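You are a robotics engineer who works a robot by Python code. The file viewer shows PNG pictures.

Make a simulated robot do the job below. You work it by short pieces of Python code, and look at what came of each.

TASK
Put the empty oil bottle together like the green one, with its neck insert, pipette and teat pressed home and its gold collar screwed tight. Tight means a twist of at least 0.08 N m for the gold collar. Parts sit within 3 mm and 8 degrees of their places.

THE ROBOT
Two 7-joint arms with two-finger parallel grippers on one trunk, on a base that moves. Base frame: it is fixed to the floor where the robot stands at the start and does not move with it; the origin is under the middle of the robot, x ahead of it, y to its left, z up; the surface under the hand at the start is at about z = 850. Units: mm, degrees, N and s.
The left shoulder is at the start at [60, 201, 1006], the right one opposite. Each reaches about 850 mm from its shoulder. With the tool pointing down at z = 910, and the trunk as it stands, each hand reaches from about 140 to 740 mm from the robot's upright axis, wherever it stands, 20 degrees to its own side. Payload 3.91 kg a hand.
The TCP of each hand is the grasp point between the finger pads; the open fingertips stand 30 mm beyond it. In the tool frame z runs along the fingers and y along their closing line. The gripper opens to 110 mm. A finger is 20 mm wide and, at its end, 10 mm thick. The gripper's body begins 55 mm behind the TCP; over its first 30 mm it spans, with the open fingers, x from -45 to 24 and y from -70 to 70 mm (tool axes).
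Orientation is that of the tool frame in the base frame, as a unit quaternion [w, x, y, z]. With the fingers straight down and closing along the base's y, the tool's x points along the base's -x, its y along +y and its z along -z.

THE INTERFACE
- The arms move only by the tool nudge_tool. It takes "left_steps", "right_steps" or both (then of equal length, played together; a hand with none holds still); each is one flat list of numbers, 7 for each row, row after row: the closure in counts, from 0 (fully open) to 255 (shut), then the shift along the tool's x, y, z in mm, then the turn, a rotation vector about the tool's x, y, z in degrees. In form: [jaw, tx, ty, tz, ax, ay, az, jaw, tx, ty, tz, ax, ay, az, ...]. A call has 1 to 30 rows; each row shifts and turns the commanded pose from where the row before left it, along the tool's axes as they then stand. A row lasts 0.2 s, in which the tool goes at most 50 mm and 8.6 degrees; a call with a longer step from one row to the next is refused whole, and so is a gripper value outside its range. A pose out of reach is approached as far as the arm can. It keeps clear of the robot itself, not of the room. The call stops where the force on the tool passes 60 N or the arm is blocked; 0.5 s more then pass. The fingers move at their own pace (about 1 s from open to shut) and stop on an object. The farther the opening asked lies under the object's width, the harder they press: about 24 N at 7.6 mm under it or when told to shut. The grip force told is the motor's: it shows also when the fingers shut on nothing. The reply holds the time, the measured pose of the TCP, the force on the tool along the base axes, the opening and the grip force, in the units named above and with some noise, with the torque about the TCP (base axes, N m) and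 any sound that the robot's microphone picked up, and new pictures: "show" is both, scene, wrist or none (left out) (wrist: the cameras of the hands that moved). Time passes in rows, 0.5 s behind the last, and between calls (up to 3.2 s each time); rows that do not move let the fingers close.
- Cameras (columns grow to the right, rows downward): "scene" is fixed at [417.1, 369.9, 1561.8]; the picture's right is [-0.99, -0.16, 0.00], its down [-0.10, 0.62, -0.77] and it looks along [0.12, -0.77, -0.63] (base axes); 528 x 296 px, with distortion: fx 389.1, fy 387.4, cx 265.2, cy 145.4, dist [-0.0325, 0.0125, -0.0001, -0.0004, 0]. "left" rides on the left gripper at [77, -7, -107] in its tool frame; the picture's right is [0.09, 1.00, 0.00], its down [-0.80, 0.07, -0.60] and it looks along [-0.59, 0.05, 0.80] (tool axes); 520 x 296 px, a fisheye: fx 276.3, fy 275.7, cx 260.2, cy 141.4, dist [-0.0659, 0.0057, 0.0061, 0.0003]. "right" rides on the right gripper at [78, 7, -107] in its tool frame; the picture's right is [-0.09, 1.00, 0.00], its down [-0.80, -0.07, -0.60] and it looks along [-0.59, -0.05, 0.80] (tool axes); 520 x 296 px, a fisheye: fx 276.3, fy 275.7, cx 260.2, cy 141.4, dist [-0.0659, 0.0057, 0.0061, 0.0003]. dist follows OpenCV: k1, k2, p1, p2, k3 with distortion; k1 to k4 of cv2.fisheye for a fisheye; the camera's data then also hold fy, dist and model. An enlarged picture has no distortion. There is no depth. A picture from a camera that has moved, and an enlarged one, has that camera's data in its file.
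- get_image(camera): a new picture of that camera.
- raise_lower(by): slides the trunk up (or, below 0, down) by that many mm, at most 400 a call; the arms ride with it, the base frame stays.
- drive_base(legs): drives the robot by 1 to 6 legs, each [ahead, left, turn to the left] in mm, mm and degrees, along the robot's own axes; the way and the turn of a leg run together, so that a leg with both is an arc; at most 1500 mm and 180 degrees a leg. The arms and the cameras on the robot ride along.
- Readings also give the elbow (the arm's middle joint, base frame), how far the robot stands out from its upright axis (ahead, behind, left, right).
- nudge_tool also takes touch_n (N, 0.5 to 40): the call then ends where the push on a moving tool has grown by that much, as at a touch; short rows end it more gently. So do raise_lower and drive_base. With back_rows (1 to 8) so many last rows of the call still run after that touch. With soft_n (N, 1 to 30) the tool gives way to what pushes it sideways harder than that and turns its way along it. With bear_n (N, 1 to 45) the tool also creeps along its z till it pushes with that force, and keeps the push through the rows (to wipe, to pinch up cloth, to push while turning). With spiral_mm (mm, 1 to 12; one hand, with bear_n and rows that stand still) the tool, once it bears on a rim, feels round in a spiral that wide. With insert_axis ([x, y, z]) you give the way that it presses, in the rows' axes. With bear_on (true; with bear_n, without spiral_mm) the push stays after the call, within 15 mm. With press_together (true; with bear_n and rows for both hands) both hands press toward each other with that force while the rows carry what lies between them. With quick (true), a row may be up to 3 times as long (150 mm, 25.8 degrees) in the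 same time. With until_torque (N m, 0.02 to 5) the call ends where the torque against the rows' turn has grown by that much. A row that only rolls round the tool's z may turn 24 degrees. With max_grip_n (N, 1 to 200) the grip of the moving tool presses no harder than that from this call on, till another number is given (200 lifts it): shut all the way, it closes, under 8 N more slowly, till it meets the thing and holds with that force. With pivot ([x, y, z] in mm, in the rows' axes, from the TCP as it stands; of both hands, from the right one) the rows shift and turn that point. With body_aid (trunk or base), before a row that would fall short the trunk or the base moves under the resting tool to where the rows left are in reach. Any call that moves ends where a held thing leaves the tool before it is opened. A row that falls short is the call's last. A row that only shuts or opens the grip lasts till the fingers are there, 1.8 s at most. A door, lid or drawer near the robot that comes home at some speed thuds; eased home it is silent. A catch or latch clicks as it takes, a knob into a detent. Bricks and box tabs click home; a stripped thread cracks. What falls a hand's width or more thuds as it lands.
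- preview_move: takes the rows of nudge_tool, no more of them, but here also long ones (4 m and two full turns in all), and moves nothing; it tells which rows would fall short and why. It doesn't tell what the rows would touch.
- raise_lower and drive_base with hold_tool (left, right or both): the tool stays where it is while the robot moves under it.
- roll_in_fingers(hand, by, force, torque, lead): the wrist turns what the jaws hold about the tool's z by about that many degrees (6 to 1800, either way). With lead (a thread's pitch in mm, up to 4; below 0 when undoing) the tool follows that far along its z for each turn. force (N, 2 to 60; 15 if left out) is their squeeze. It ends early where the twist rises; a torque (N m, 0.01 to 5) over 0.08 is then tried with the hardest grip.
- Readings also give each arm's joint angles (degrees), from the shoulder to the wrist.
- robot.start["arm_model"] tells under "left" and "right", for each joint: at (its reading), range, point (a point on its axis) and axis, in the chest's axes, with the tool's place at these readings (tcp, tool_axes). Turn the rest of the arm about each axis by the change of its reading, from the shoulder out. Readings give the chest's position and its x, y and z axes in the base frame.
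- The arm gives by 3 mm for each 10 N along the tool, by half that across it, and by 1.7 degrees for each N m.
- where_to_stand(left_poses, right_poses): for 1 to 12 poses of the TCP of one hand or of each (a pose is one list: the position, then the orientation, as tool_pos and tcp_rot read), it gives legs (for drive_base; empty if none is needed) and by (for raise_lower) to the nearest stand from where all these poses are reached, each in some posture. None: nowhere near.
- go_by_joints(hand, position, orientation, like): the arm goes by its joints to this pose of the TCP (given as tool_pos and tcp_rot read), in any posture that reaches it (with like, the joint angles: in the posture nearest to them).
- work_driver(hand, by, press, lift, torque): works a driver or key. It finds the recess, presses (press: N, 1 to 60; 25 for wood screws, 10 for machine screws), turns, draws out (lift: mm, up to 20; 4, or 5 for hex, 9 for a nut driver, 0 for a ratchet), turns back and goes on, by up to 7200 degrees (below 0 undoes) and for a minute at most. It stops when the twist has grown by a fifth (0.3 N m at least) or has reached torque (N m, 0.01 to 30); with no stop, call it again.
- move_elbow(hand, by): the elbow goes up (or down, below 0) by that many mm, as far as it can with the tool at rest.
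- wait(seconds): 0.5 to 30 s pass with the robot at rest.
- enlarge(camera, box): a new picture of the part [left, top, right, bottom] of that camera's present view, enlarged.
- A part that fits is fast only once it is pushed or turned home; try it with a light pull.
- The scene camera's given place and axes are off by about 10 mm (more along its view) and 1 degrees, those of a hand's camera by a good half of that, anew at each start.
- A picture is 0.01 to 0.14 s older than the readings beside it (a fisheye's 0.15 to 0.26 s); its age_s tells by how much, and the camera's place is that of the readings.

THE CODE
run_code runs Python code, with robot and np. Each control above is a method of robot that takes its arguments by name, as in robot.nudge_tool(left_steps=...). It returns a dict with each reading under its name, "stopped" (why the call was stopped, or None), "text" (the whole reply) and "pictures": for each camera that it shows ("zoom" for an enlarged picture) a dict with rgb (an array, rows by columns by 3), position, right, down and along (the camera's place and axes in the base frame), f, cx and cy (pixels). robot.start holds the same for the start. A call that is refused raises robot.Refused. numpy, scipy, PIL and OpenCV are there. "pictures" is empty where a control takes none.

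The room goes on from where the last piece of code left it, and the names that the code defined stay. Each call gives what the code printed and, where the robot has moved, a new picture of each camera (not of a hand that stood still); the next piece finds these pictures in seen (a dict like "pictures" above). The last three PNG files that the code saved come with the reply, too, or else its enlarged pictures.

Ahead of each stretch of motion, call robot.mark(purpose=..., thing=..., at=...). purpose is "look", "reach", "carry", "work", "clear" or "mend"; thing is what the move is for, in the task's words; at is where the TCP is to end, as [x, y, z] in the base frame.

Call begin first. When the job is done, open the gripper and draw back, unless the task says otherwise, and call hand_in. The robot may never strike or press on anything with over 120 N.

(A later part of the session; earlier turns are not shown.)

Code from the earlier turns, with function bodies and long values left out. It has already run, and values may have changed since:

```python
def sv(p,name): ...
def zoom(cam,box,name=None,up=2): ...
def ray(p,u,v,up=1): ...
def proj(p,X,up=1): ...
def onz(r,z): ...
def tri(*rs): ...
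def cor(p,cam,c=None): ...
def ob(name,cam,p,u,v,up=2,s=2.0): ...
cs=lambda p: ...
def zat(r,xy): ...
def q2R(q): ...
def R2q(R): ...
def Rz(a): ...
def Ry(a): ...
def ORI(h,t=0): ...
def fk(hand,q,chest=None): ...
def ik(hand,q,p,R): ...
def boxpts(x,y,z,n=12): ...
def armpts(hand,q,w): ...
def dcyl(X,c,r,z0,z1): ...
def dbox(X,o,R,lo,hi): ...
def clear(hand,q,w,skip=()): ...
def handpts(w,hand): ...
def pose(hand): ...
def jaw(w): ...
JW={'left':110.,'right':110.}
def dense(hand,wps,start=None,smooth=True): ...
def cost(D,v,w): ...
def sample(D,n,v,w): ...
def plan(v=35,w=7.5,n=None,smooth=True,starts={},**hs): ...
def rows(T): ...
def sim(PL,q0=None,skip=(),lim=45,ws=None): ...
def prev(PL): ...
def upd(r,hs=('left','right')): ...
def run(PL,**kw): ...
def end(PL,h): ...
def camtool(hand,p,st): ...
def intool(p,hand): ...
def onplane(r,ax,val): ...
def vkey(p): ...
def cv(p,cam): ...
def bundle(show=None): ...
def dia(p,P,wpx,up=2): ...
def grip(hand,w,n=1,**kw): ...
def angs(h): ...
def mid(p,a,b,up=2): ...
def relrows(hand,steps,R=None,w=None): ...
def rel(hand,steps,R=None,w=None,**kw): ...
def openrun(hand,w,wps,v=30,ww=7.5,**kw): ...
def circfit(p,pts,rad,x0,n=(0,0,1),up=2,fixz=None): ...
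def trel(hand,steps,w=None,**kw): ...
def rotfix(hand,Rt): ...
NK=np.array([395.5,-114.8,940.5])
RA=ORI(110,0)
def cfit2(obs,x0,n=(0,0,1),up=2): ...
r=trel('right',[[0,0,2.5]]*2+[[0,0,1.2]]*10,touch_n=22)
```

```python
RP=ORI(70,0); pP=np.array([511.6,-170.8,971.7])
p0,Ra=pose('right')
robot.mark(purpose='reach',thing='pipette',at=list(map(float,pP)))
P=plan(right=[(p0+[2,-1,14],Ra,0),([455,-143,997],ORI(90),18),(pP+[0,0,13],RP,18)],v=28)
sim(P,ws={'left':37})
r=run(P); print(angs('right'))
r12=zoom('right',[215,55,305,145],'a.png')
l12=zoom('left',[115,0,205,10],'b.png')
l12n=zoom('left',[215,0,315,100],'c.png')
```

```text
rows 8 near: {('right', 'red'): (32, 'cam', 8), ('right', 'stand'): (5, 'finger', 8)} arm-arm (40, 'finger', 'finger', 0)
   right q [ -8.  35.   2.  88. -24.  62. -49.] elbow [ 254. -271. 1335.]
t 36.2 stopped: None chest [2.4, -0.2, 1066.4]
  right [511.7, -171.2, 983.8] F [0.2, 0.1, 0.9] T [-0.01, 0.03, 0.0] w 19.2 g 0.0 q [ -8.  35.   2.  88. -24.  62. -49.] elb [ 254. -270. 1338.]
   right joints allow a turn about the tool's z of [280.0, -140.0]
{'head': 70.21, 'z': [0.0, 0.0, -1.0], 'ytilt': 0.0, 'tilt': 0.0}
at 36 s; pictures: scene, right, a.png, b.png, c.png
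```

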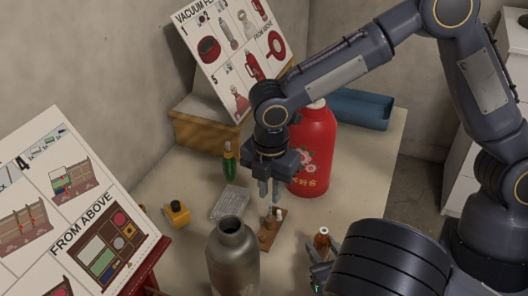

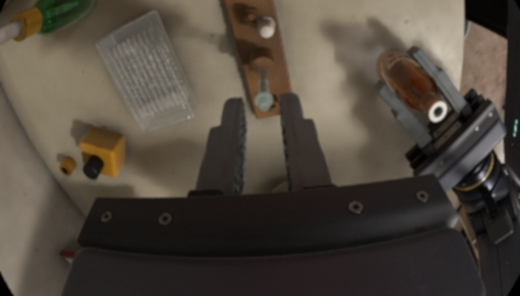

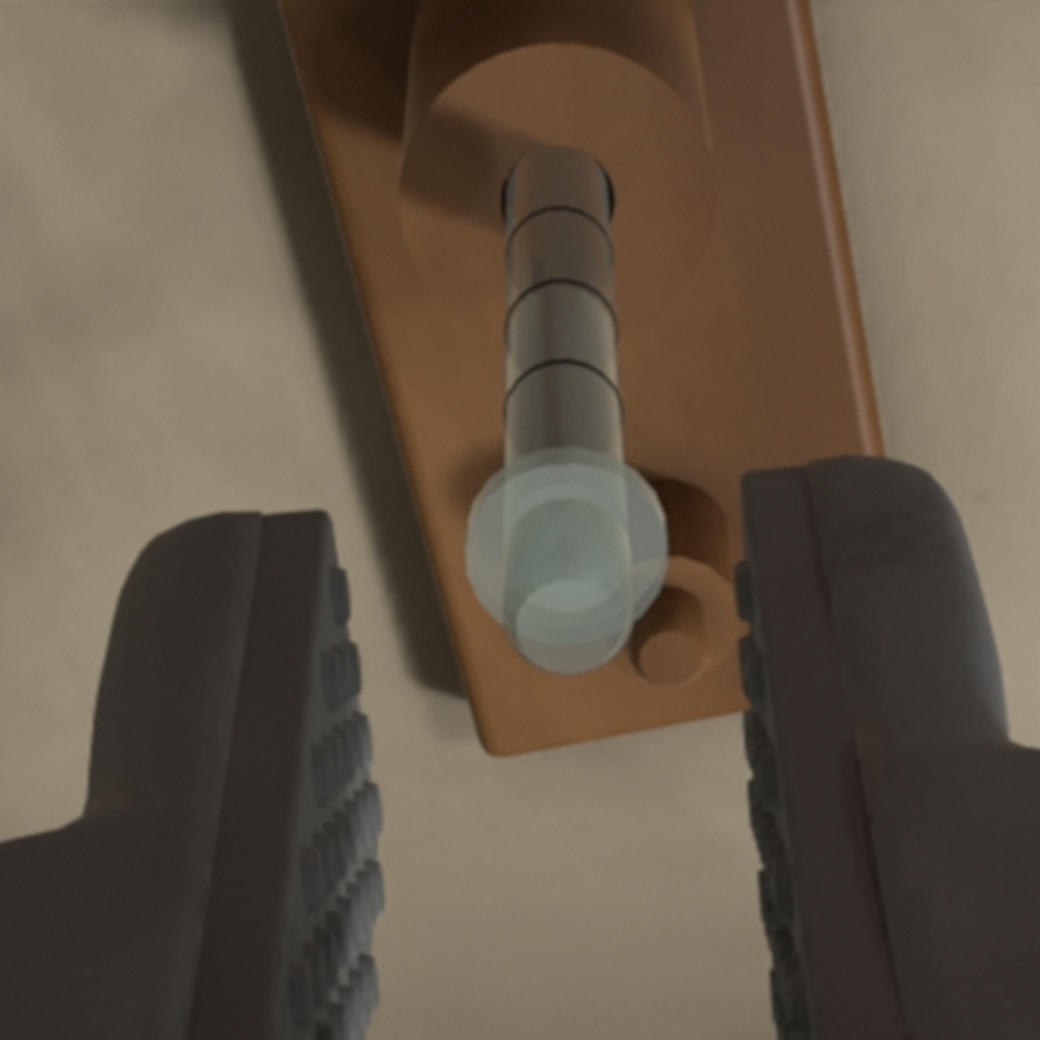

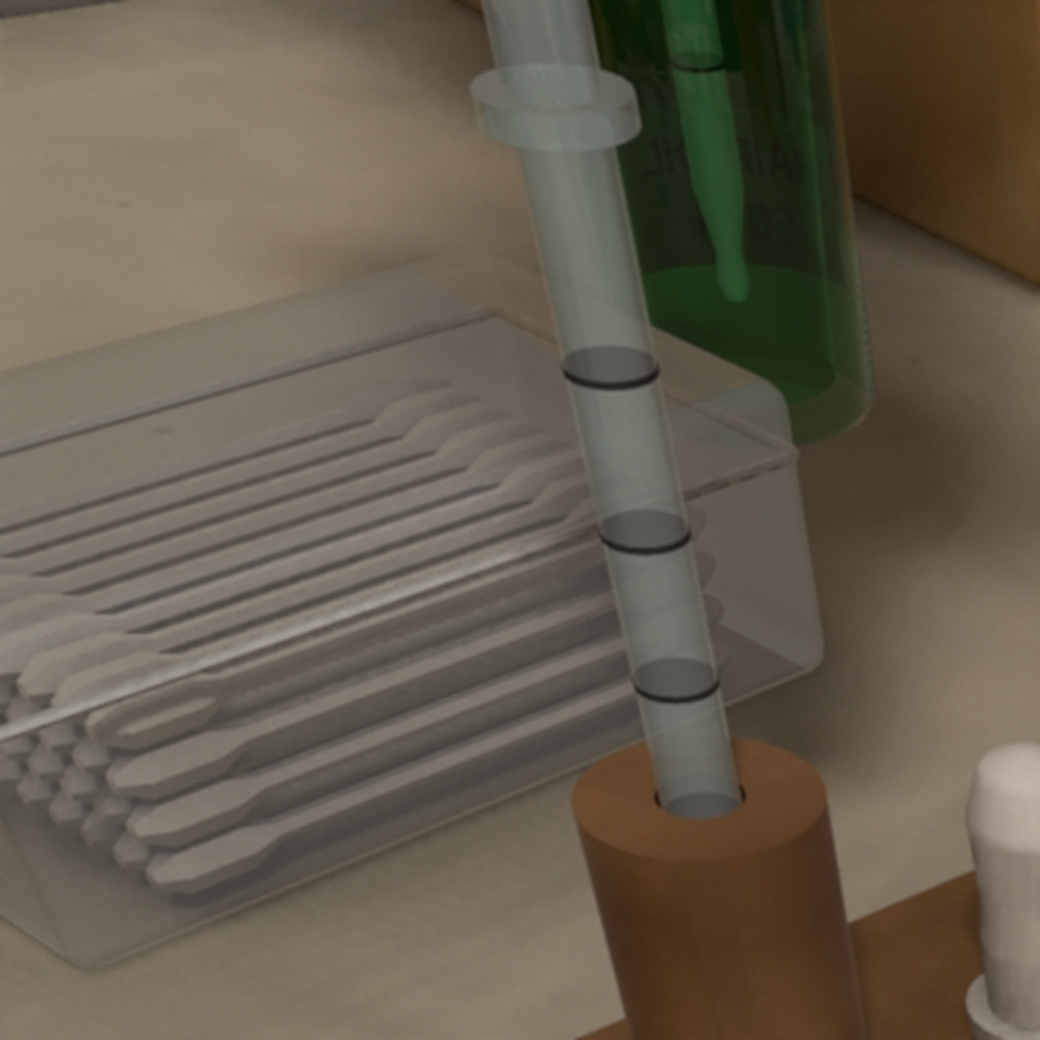

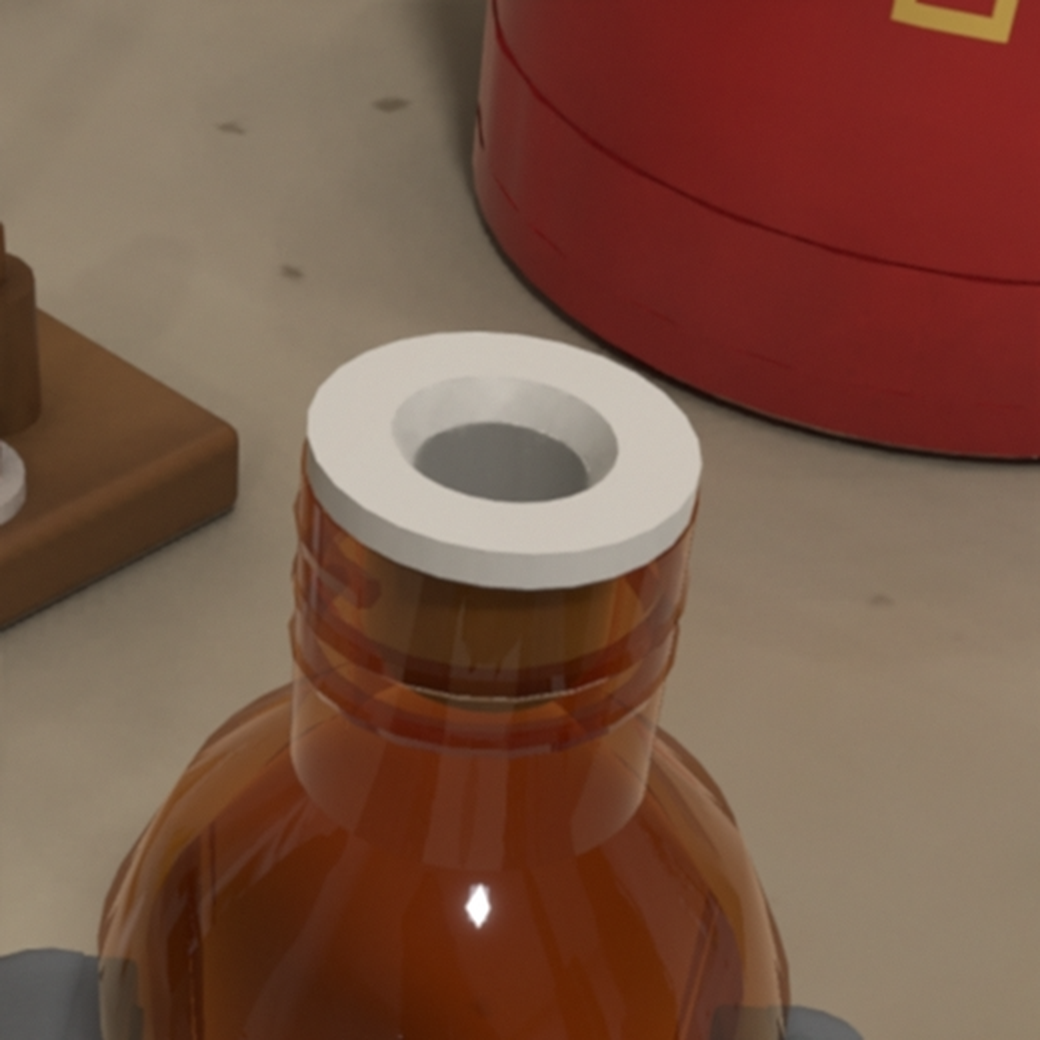

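```python
RT12=cor(intool(r12,'right'),'right')
print('corners',onplane(ray(RT12,327,511,2),2,30),onplane(ray(RT12,744,473,2),2,30))
X,e=tri(ray(cor(r12,'right'),567,553,2),ray(cor(l12,'left'),553,87,2)); print(X,e,pose('right')[1].T@(X-pose('right')[0]))
for rad in (5.5,5.6,5.7): print(rad,circfit(RT12,[(466,553),(668,553),(567,463),(567,644)],rad,[0,0,42]))
for z in (41,42,43,44): print(z,onplane(ray(RT12,567,553,2),2,z),onplane(ray(RT12,558,196,2),2,z+52.7))
r12t=zoom('right',[215,0,305,50],'a.png')
r12n=zoom('right',[400,75,470,145],'b.png')
r12c=zoom('right',[45,125,125,200],'c.png')
```

```text
corners [  9.23 -10.68  30.  ] [ 9.29 10.41 30.  ]
[ 512.32 -170.52  942.11] [0.52, 0.52] [-0.85 -0.35 41.69]
5.5 (array([ 0.74,  0.84, 39.15]), array([-0.01, -0.01,  0.01,  0.01]))
5.6 (array([-0.67,  0.74, 41.83]), array([-0.01, -0.01,  0.01,  0.01]))
5.7 (array([-2.08,  0.65, 44.51]), array([-0.01, -0.01,  0.01,  0.01]))
41 [-0.1   0.79 41.  ] [-0.25  0.73 93.7 ]
42 [-0.62  0.75 42.  ] [-0.63  0.7  94.7 ]
43 [-1.15  0.71 43.  ] [-1.02  0.67 95.7 ]
44 [-1.67  0.68 44.  ] [-1.41  0.65 96.7 ]
at 36 s; pictures: a.png, b.png, c.png
```

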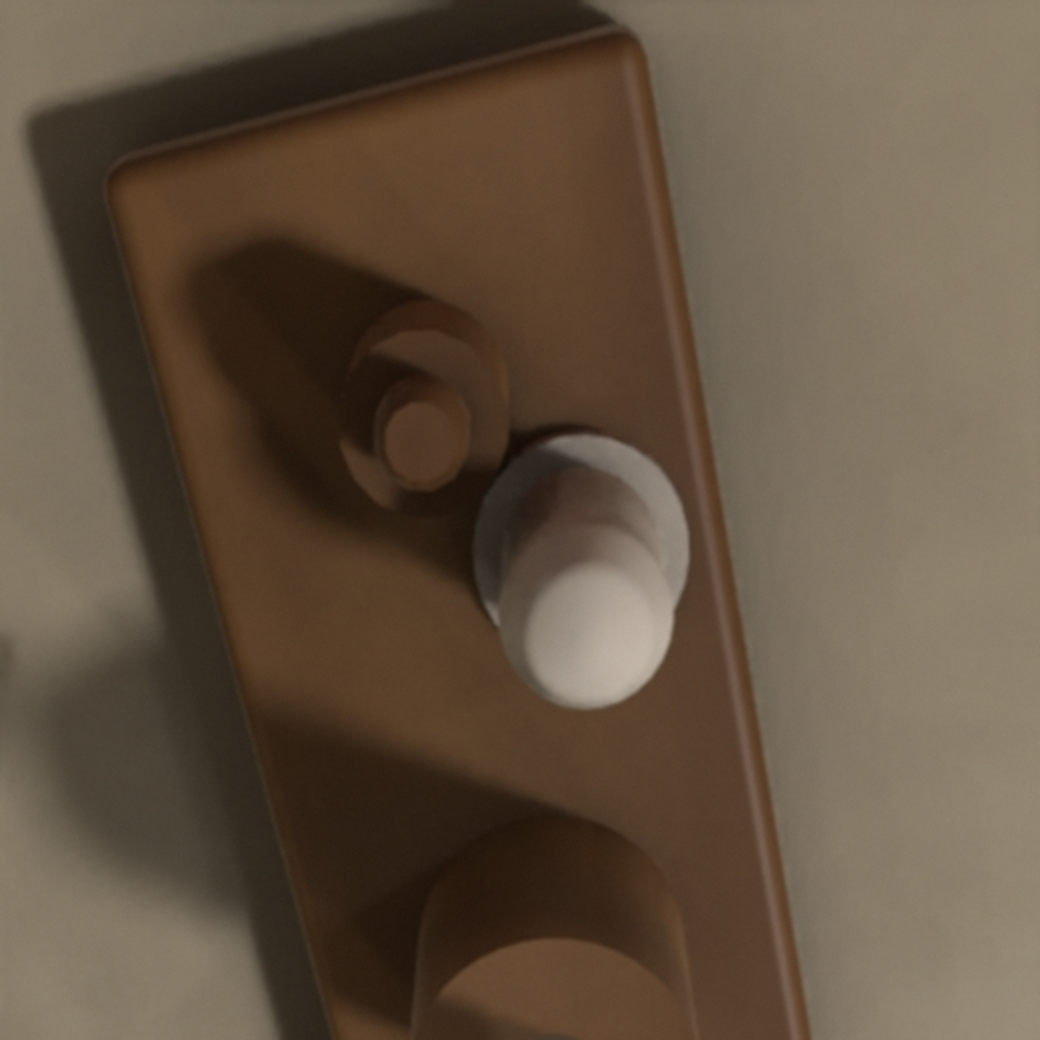

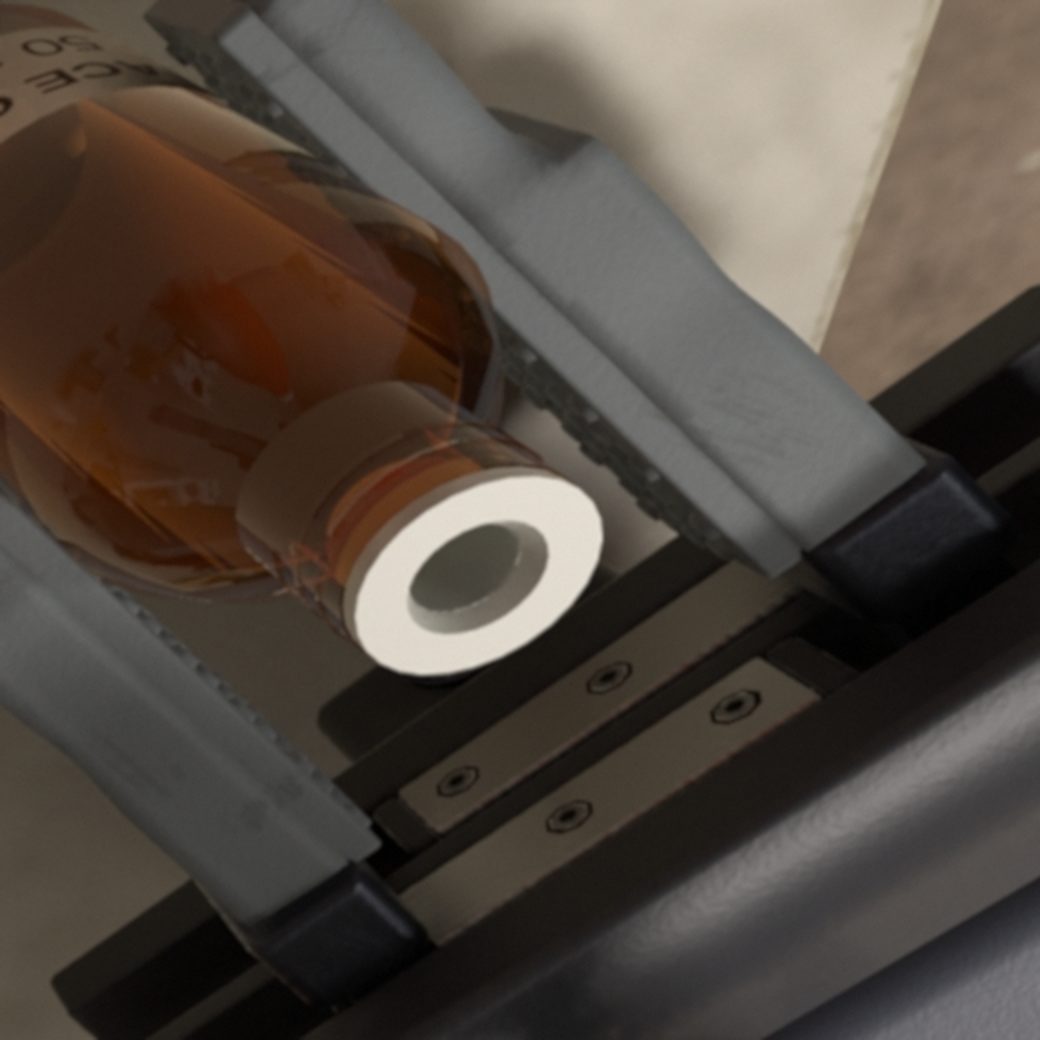

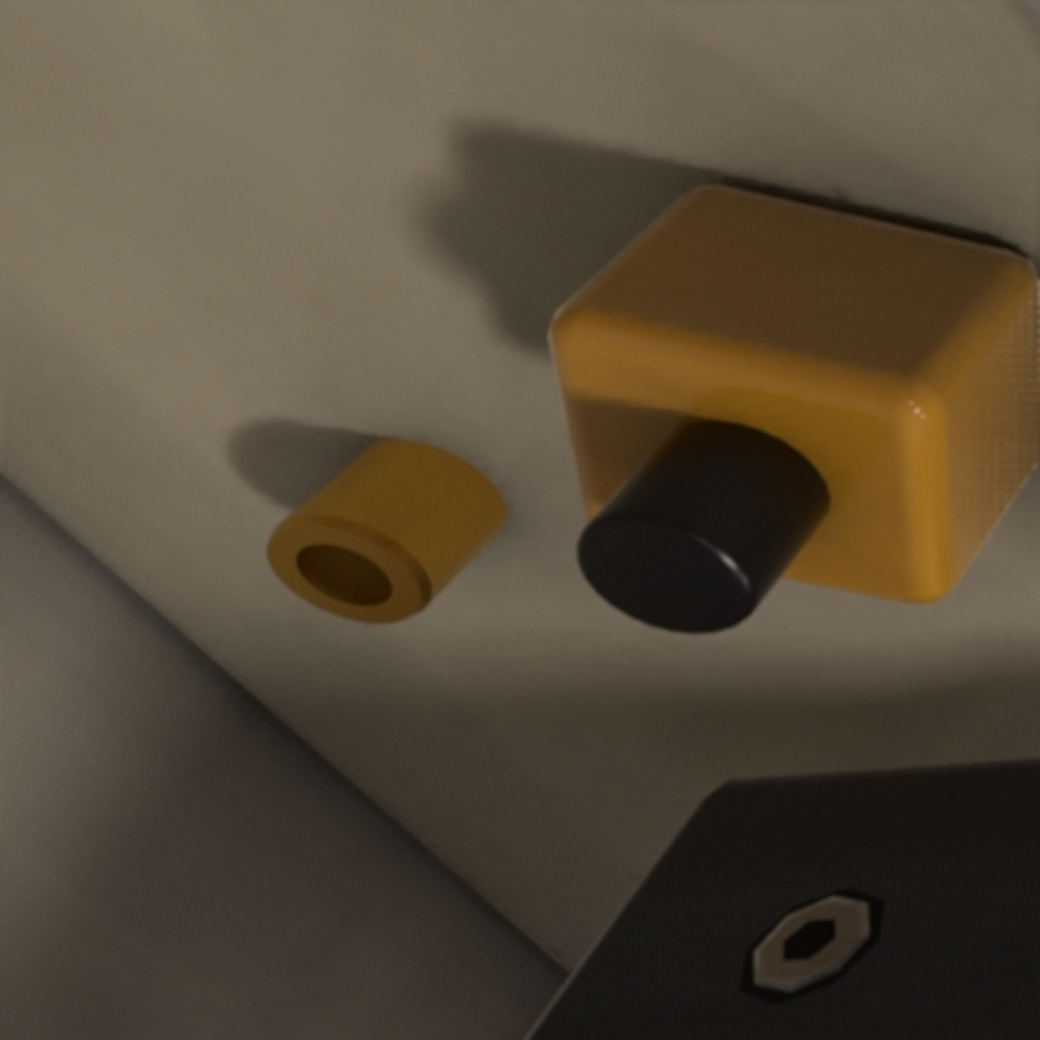

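```python
r=trel('right',[[-0.3,0.45,5],[-0.3,0.4,4.2],[0,0,2]],w=14)
r13=zoom('right',[215,55,305,145],'a.png')
l13=zoom('left',[95,0,225,10],'b.png')
```

```text
t 37.0 stopped: None chest [2.5, -0.2, 1066.4]
  left [390.0, -101.3, 892.5] F [-1.1, -0.1, 3.3] T [-0.02, 0.0, 0.03] w 36.1 g 23.9 q [-17.  63.   2. 127. 145.  63. -19.] elb [ 346.  172. 1241.]
  right [512.4, -170.6, 973.3] F [-0.1, -0.2, 0.2] T [0.01, 0.0, 0.0] w 14.3 g 0.0 q [ -8.  36.   2.  89. -24.  61. -48.] elb [ 257. -273. 1332.]
   right joints allow a turn about the tool's z of [280.0, -140.0]
at 37 s; pictures: scene, right, a.png, b.png
```

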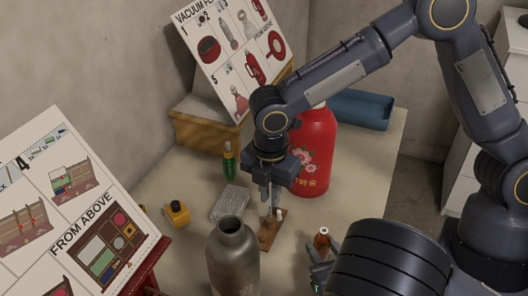

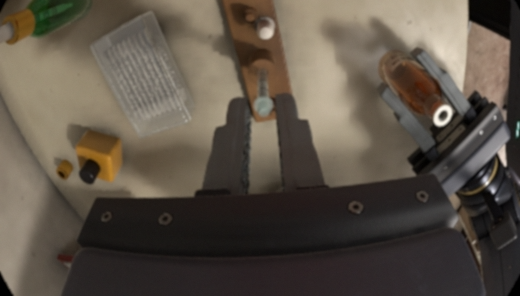

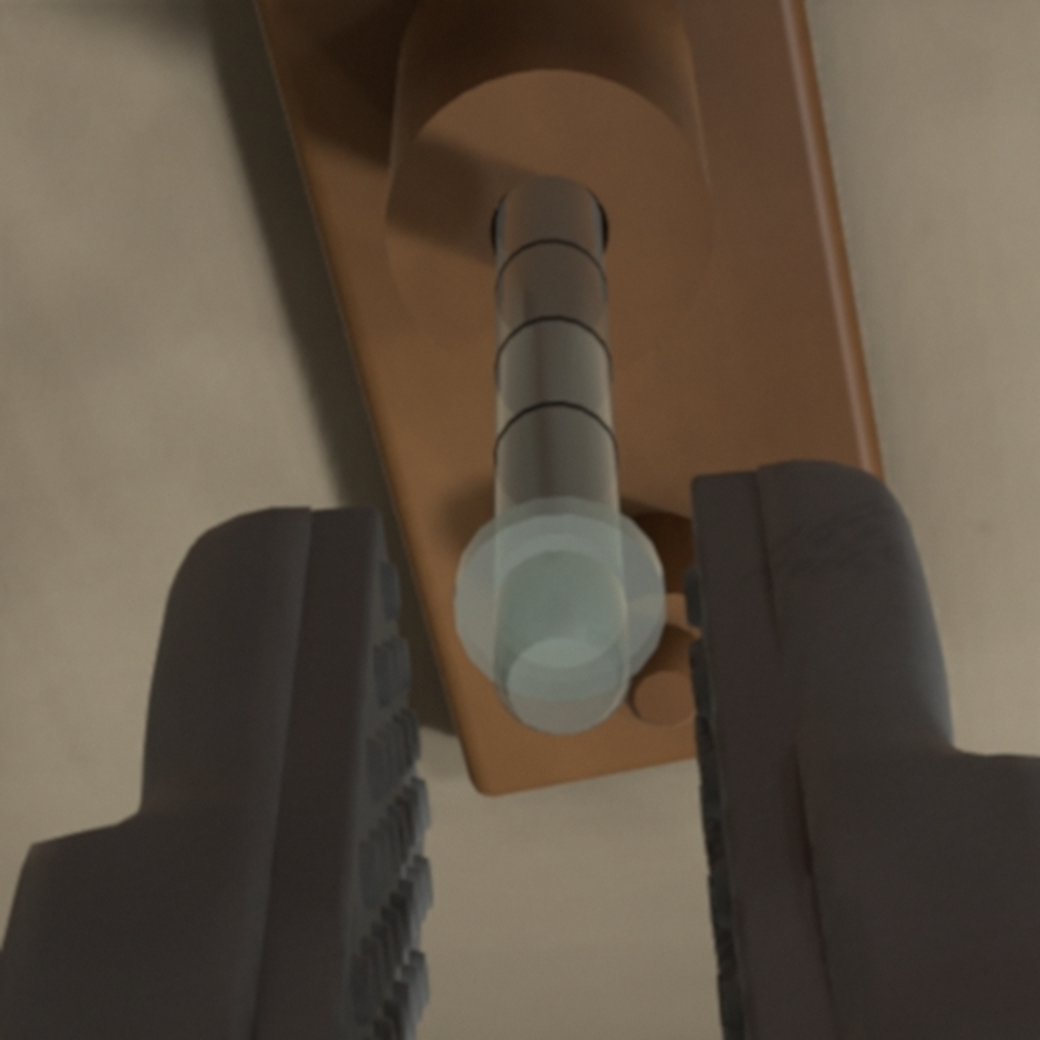

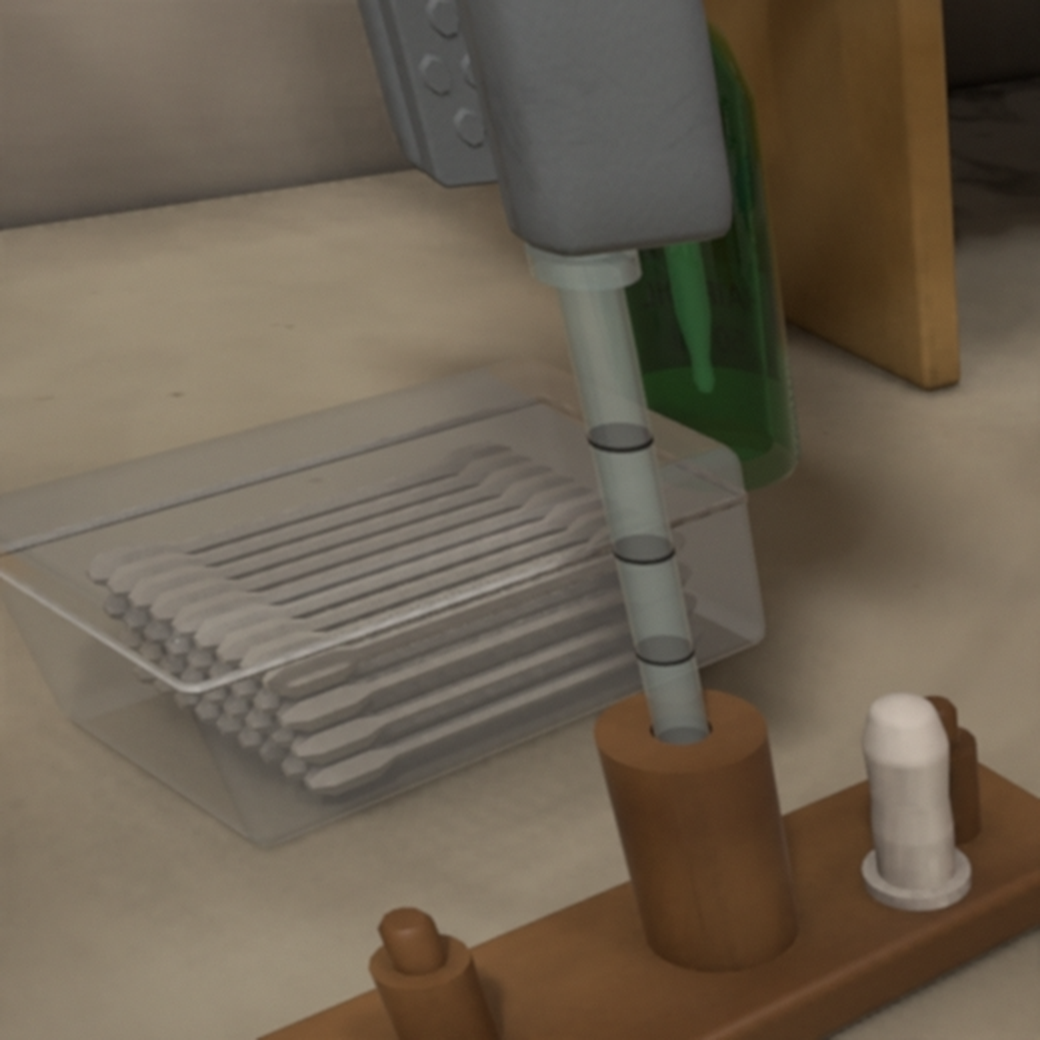

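```python
print(circfit(RT12,[(454,608),(666,608),(560,513)],5.6,[0,0,31]))
for z in (30,31,32,33): print(z,onplane(ray(RT12,560,608,2),2,z),onplane(ray(RT12,549,229,2),2,z+52.7))
Lc=cor(l13,'left'); o,d=ray(Lc,583,241,2); Fc=zat((o,d),[511.8,-170.8]); Ra=pose('right')[1]
for (u,v,y) in ((447,186,-7.85-.3),(494,181,-7.85-.3),(600,252,15),(700,239,15)):
    o,d=ray(Lc,u,v,2); print(onplane((Ra.T@(o-Fc),Ra.T@d),1,y))
```

```text
(array([ 0.75,  0.4 , 33.24]), array([ 0.,  0., -0.]))
30 [ 2.56  0.54 30.  ] [ 1.85  0.23 82.7 ]
31 [ 2.01  0.5  31.  ] [ 1.45  0.2  83.7 ]
32 [ 1.46  0.46 32.  ] [ 1.05  0.17 84.7 ]
33 [ 0.91  0.42 33.  ] [ 0.65  0.14 85.7 ]
[-9.78 -8.15 -3.52]
[-4.8  -8.15 -3.53]
[-4.84 15.   -3.33]
[ 5.95 15.   -3.33]
at 37 s; pictures: none, as the robot has not moved
```

```python
r=robot.nudge_tool(right_steps=[jaw(14),0.4,0.4,2.1,0,0,0, jaw(14),0,0,0,0,0,0, 255,0,0,0,0,0,0],max_grip_n=15); JW['right']=0; upd(r)
r14=zoom('right',[215,55,305,145],'a.png')
l14=zoom('left',[95,0,225,10],'b.png')
```

```text
t 38.5 stopped: None chest [2.4, -0.1, 1066.4]
  left [390.0, -101.3, 892.5] F [-1.7, 0.6, 3.3] T [0.0, -0.03, -0.01] w 36.1 g 23.9 q [-17.  63.   2. 126. 145.  63. -19.] elb [ 346.  172. 1241.]
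  right [510.6, -170.0, 970.6] F [0.5, -0.2, -0.2] T [-0.02, -0.02, -0.01] w 10.3 g 13.8 q [ -8.  36.   2.  89. -24.  60. -48.] elb [ 256. -267. 1332.]
   left_mean force [-1.09, 0.75, 3.72]
   right_mean force [0.28, 0.08, 0.04]
   right joints allow a turn about the tool's z of [280.0, -140.0]
at 39 s; pictures: scene, right, a.png, b.png
```

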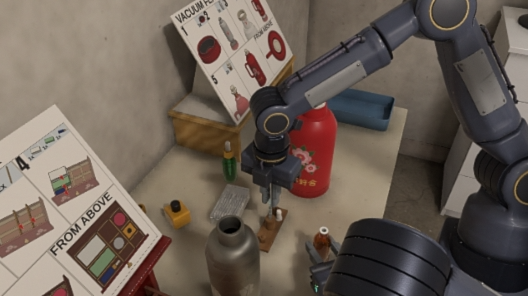

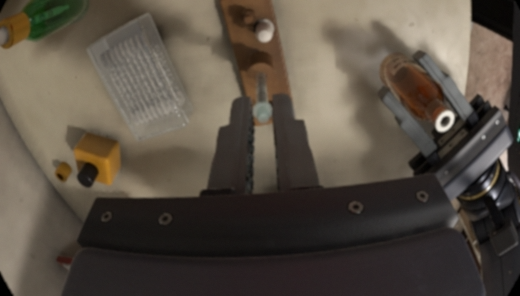

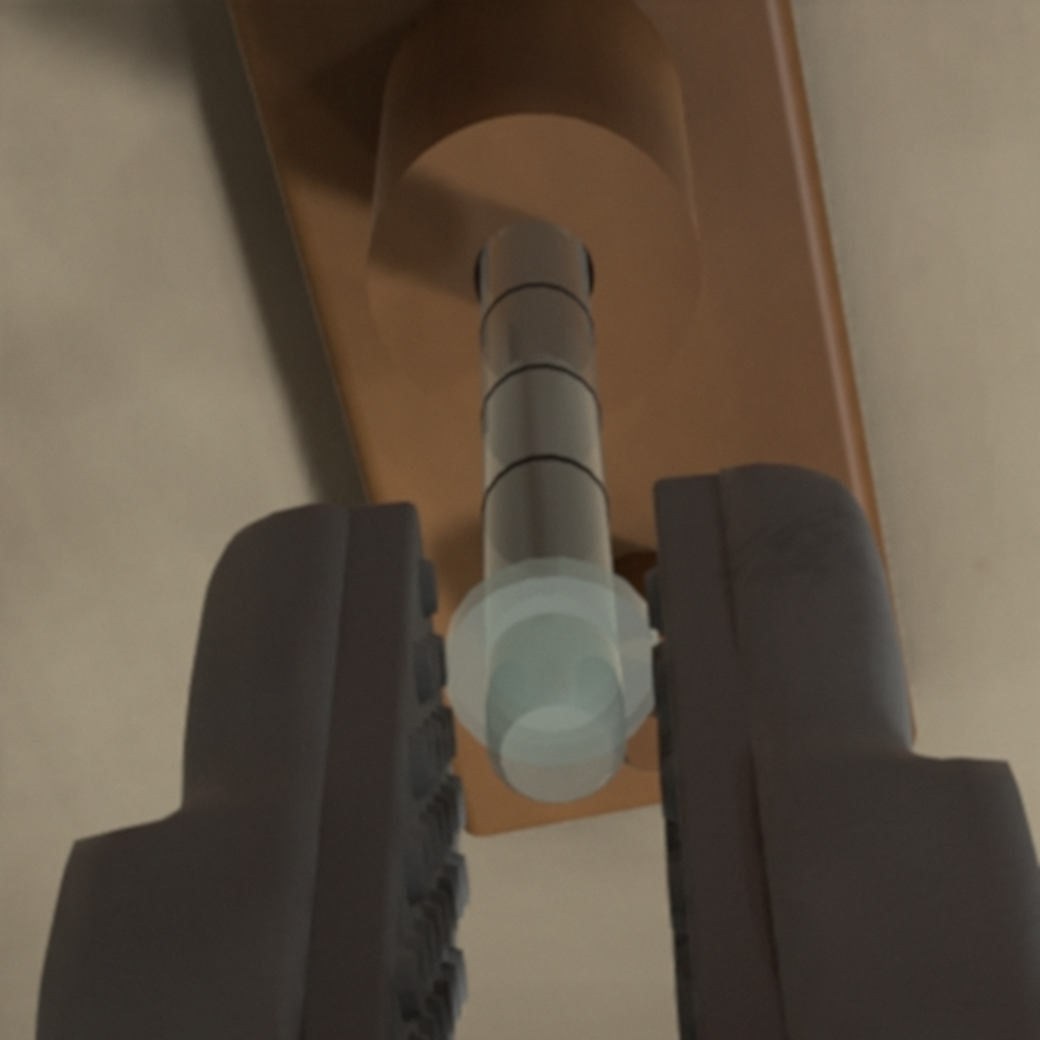

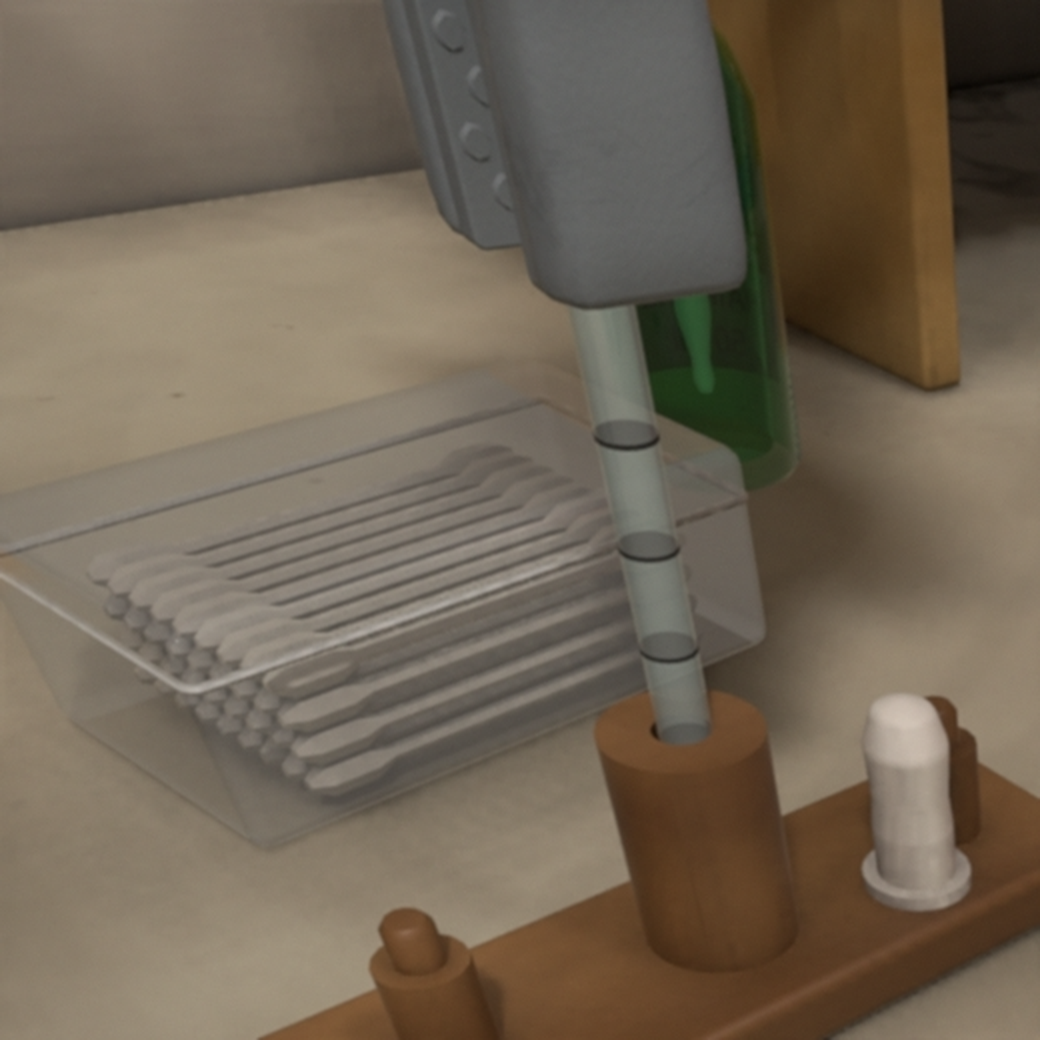

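```python
for z in (27,28,29,30): print(z,onplane(ray(RT12,554,672,2),2,z),onplane(ray(RT12,534,272,2),2,z+52.9))
Lc=cor(l14,'left'); o,d=ray(Lc,591,239,2); Fc=zat((o,d),[511.3,-171.5]); Ra=pose('right')[1]
for (u,v,y) in ((487,250,-6),(520,246,-6),(600,306,13),(710,294,13)):
    o,d=ray(Lc,u,v,2); print(onplane((Ra.T@(o-Fc),Ra.T@d),1,y))
print(angs('right'))
ob('insW','left',l12n,505,437);ob('insW','right',r12n,479,577)
ob('teat_fl','right',r12t,581,549,s=3);ob('peg','right',r12t,419,441,s=3);ob('sock','right',r12,558,196,s=3);ob('sock','left',l12,700,797);ob('m3','left',l12,611,366)
ob('coltop','right',r12c,344,575,s=3);ob('perfcap','right',r12c,662,574,s=5);ob('sp4','left',l12n,291,272);ob('sp5','left',l12n,390,104)
PT=bundle(show=['sock','teat_fl','teat_top','pipfl','peg','coltop','neckW','insW','perfcap'])
```

```text
27 [ 0.54  0.02 27.  ] [ 0.14 -0.93 79.9 ]
28 [-0.04 -0.03 28.  ] [-0.28 -0.97 80.9 ]
29 [-0.61 -0.07 29.  ] [-0.69 -1.01 81.9 ]
30 [-1.19 -0.12 30.  ] [-1.11 -1.04 82.9 ]
[-9.   -6.    1.64]
[-5.39 -6.    1.64]
[-6.02 13.    1.63]
[ 6.16 13.    1.95]
{'head': 70.21, 'z': [0.0044, 0.0007, -1.0], 'ytilt': -0.23, 'tilt': 0.26}
teat_top [ 496.38 -197.77  886.24] [[2.0, 2.7], [0.5, -0.5], [-0.1, -1.2], [-2.9, 3.1], [0.0, 2.7]]
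pipfl [ 511.69 -170.58  940.18] [[0.4, 0.1], [-0.7, -1.4], [-2.2, 2.0], [-0.5, 1.2], [-1.8, -1.7], [0.5, -2.4]]
pl1 [ 506.16 -107.77  857.68] [[0.2, 0.5], [-7.6, 0.7], [-0.0, -3.0], [-2.5, 0.5], [2.1, -2.6], [-0.8, -0.9]]
sock [ 511.67 -170.72  888.89] [[0.1, -1.2], [0.7, -0.7], [0.5, 0.0], [0.5, 1.0], [0.1, 0.3], [0.0, -0.3], [-1.1, 0.2], [0.3, 1.3]]
teat_fl [ 496.56 -198.01  861.02] [[0.5, -0.6], [-0.8, -0.8], [0.7, -1.3], [0.3, -1.9], [-0.2, -0.1], [-0.2, 0.9]]
coltop [ 819.67 -167.66  869.37] [[0.7, 0.3], [0.4, 0.1], [-0.3, 0.1], [0.3, -1.3]]
peg [ 502.44 -212.54  878.59] [[-1.7, 3.0], [-2.6, 1.5], [0.2, 2.1], [0.9, -1.5]]
neckW [ 395.61 -114.58  940.35] [[0.7, 1.3], [-1.1, -2.2], [2.1, 6.8]]
perfcap [ 725.58 -161.98  906.25] [[-1.4, -1.7], [-0.5, -0.4], [2.2, 1.6]]
insW [ 395.72 -113.39  942.83] [[-0.2, -0.0], [0.3, -0.3]]
{'scene': array([-7.14,  8.57, -2.52, -0.39, -0.96, -0.43]), 'left': array([ 2.23,  0.15, -2.96, -0.1 ,  0.33, -0.03]), 'right': array([-1.09,  0.32, -1.56,  0.37, -0.38,  0.32])} [np.float64(849.7760813337952)] 47.18728203519064
at 39 s; pictures: none, as the robot has not moved
```

```python
IW=np.array([395.9,-113.8,943.])
p0,Ra=pose('right')
robot.mark(purpose='carry',thing='pipette',at=list(map(float,IW+[0,0,31])))
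P=plan(right=[(p0+[0,0,20],Ra,0),(p0+[0,0,48],Ra,0),(p0+[-30,15,92],ORI(82),0),(IW+[22,-10,126],ORI(104),0),(IW+[0,0,117],RA,0)],v=20)
sim(P,ws={'left':37})
r=run(P); print(angs('right'))
r15=zoom('right',[205,25,315,135],'a.png')
l15=zoom('left',[215,0,315,20],'b.png')
s15=zoom('scene',[280,185,370,240],'c.png')
```

```text
rows 12 near: {('right', 'red'): (23, 'cam', 0), ('right', 'stand'): (-5, 'finger', 0)} arm-arm (74, 'cam', 'finger', 12)
   right q [-13.  18.  13. 104. -24.  69. -73.] elbow [ 163. -289. 1377.]
t 41.3 stopped: None chest [2.0, -0.1, 1066.4]
  right [396.0, -112.5, 1060.3] F [-0.4, -0.4, 0.1] T [0.02, -0.01, 0.01] w 10.3 g 13.2 q [-14.  18.  14. 104. -24.  69. -72.] elb [ 164. -290. 1378.]
   right joints allow a turn about the tool's z of [260.0, -140.0]
{'head': 109.63, 'z': [0.001, -0.0056, -1.0], 'ytilt': 0.06, 'tilt': 0.32}
at 41 s; pictures: scene, right, a.png, b.png, c.png
```

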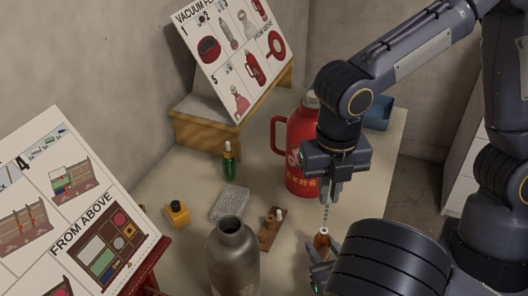

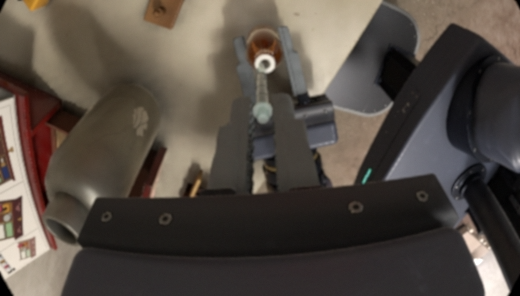

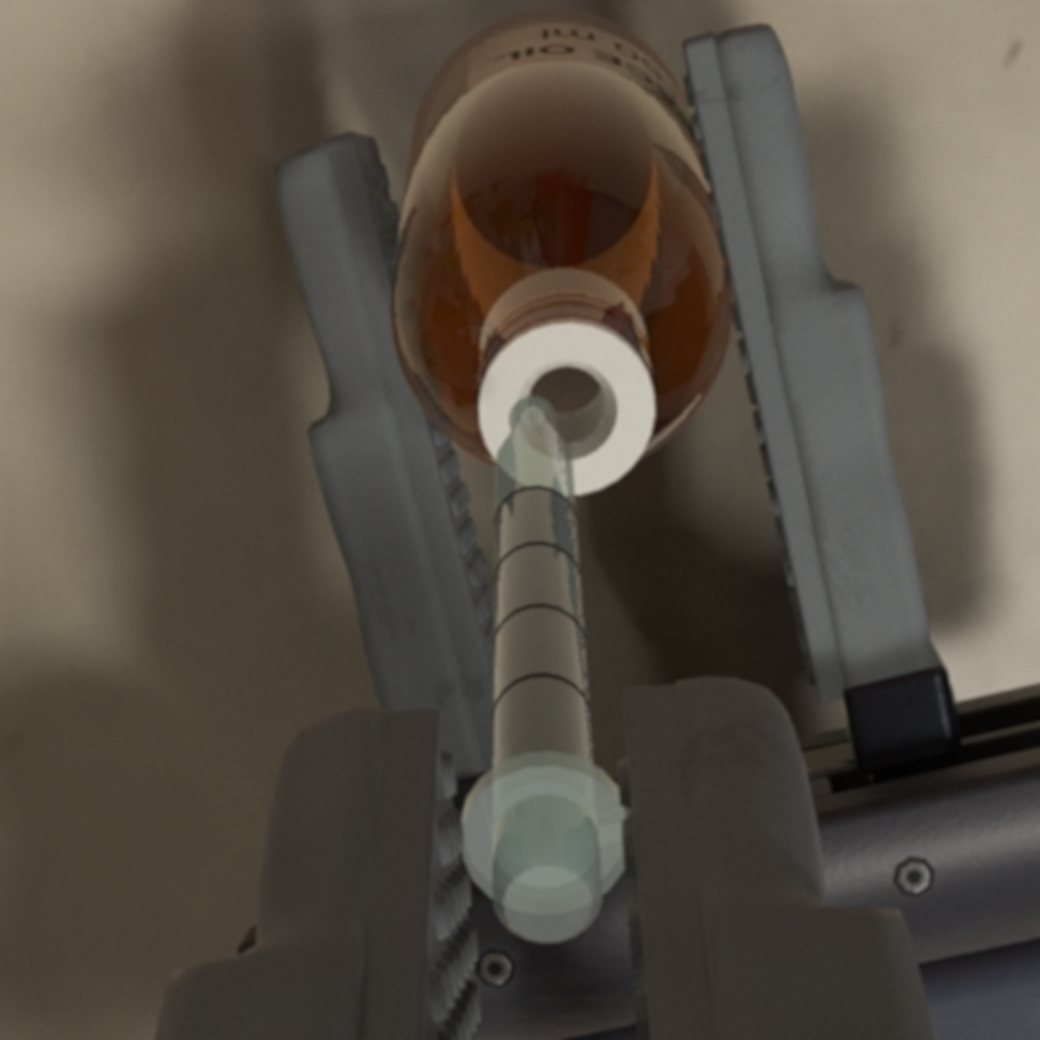

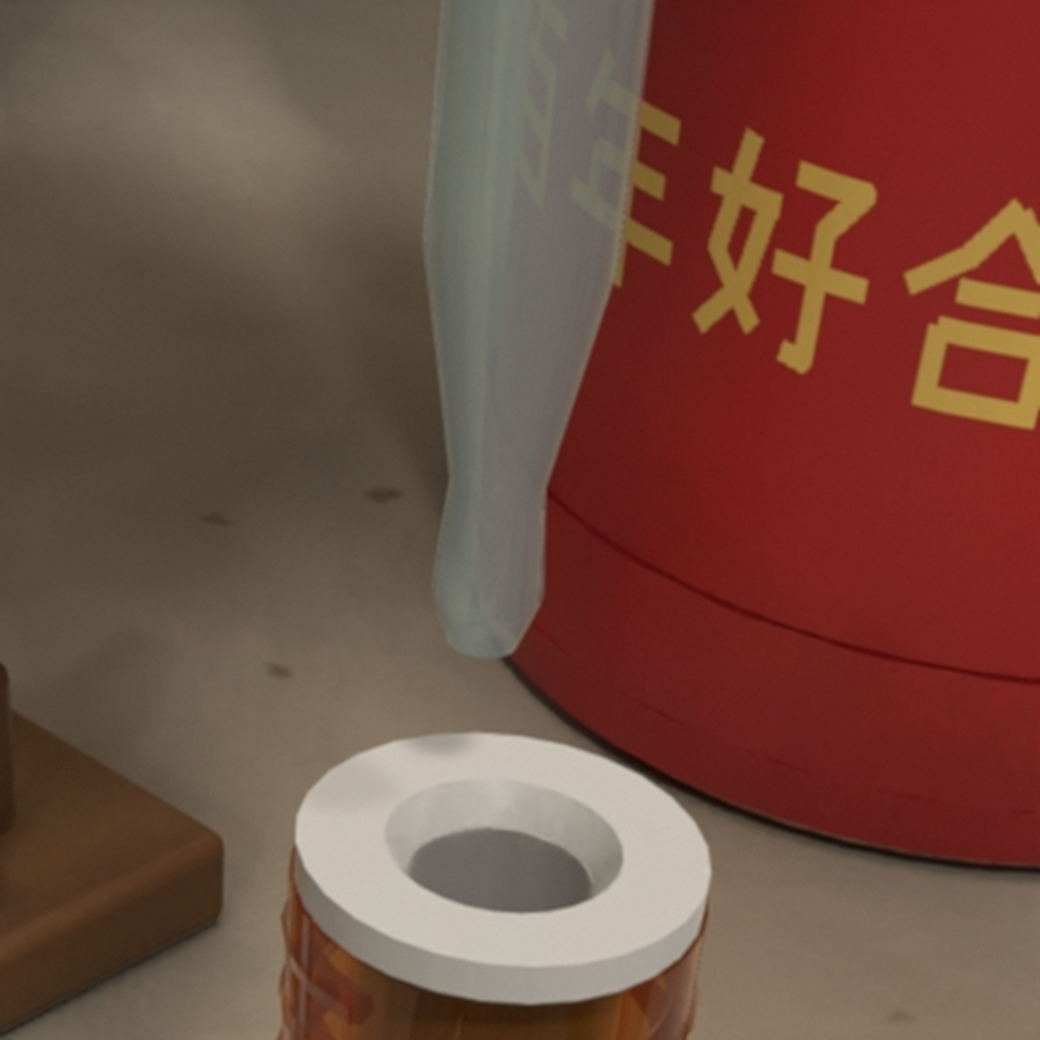

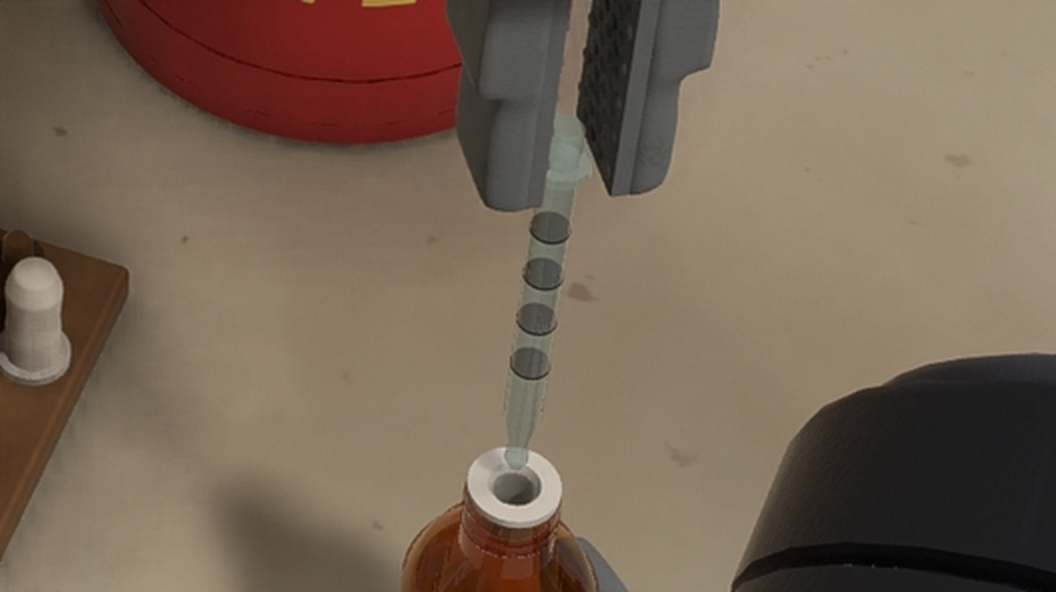

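```python
Lc=cor(l15,'left');Rc=cor(r15,'right');Sc=cs(s15)
tip,e1=tri(ray(Lc,487,595,2),ray(Rc,531,416,2)); hole,e2=tri(ray(Lc,504,844,2),ray(Rc,567,411,2))
p0,Ra=pose('right')
print(tip,e1,hole,e2,tip-hole,Ra.T@(tip-hole))
print('scene',onz(ray(Sc,516,457,2),tip[2])-onz(ray(Sc,514,484,2),hole[2]))
print('left',onz(ray(Lc,487,595,2),tip[2])-onz(ray(Lc,504,844,2),hole[2]),'right',onz(ray(Rc,531,416,2),tip[2])-onz(ray(Rc,567,411,2),hole[2]))
RT15=cor(intool(r15,'right'),'right')
print('flange',onplane(ray(RT15,546,848,2),2,28.3),'tip',onplane(ray(RT15,531,416,2),2,109),Ra.T@(tip-p0))
print('bottle axis', onz(ray(Rc,554,160,2),854.5), hole)
```

```text
[ 397.35 -113.01  953.27] [0.26, 0.26] [ 393.93 -111.22  945.05] [0.9, 0.9] [ 3.42 -1.79  8.22] [ 2.89 -2.61 -8.2 ]
scene [0.36 0.41 8.22]
left [ 2.82 -2.02  8.22] right [ 4.01 -1.53  8.22]
flange [-0.81 -0.1  28.3 ] tip [ -0.88  -0.83 109.  ] [  0.34  -1.21 107.03]
bottle axis [ 393.45 -111.83  854.5 ] [ 393.93 -111.22  945.05]
at 41 s; pictures: none, as the robot has not moved
```

```python
print([z['age_s'] for z in (r15,l15,s15)])
r15=zoom('right',[205,25,315,135],'a.png')
l15=zoom('left',[215,0,315,20],'b.png')
s15=zoom('scene',[280,185,370,240],'c.png')
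print([(z['age_s'],z['position']) for z in (r15,l15,s15)])
```

```text
[0.221, 0.184, 0.028]
[(0.221, array([ 415.6, -187.8, 1167.5])), (0.184, array([357.9, -27.1, 997.4])), (0.028, array([ 417.1,  369.9, 1561.8]))]
at 41 s; pictures: a.png, b.png, c.png
```

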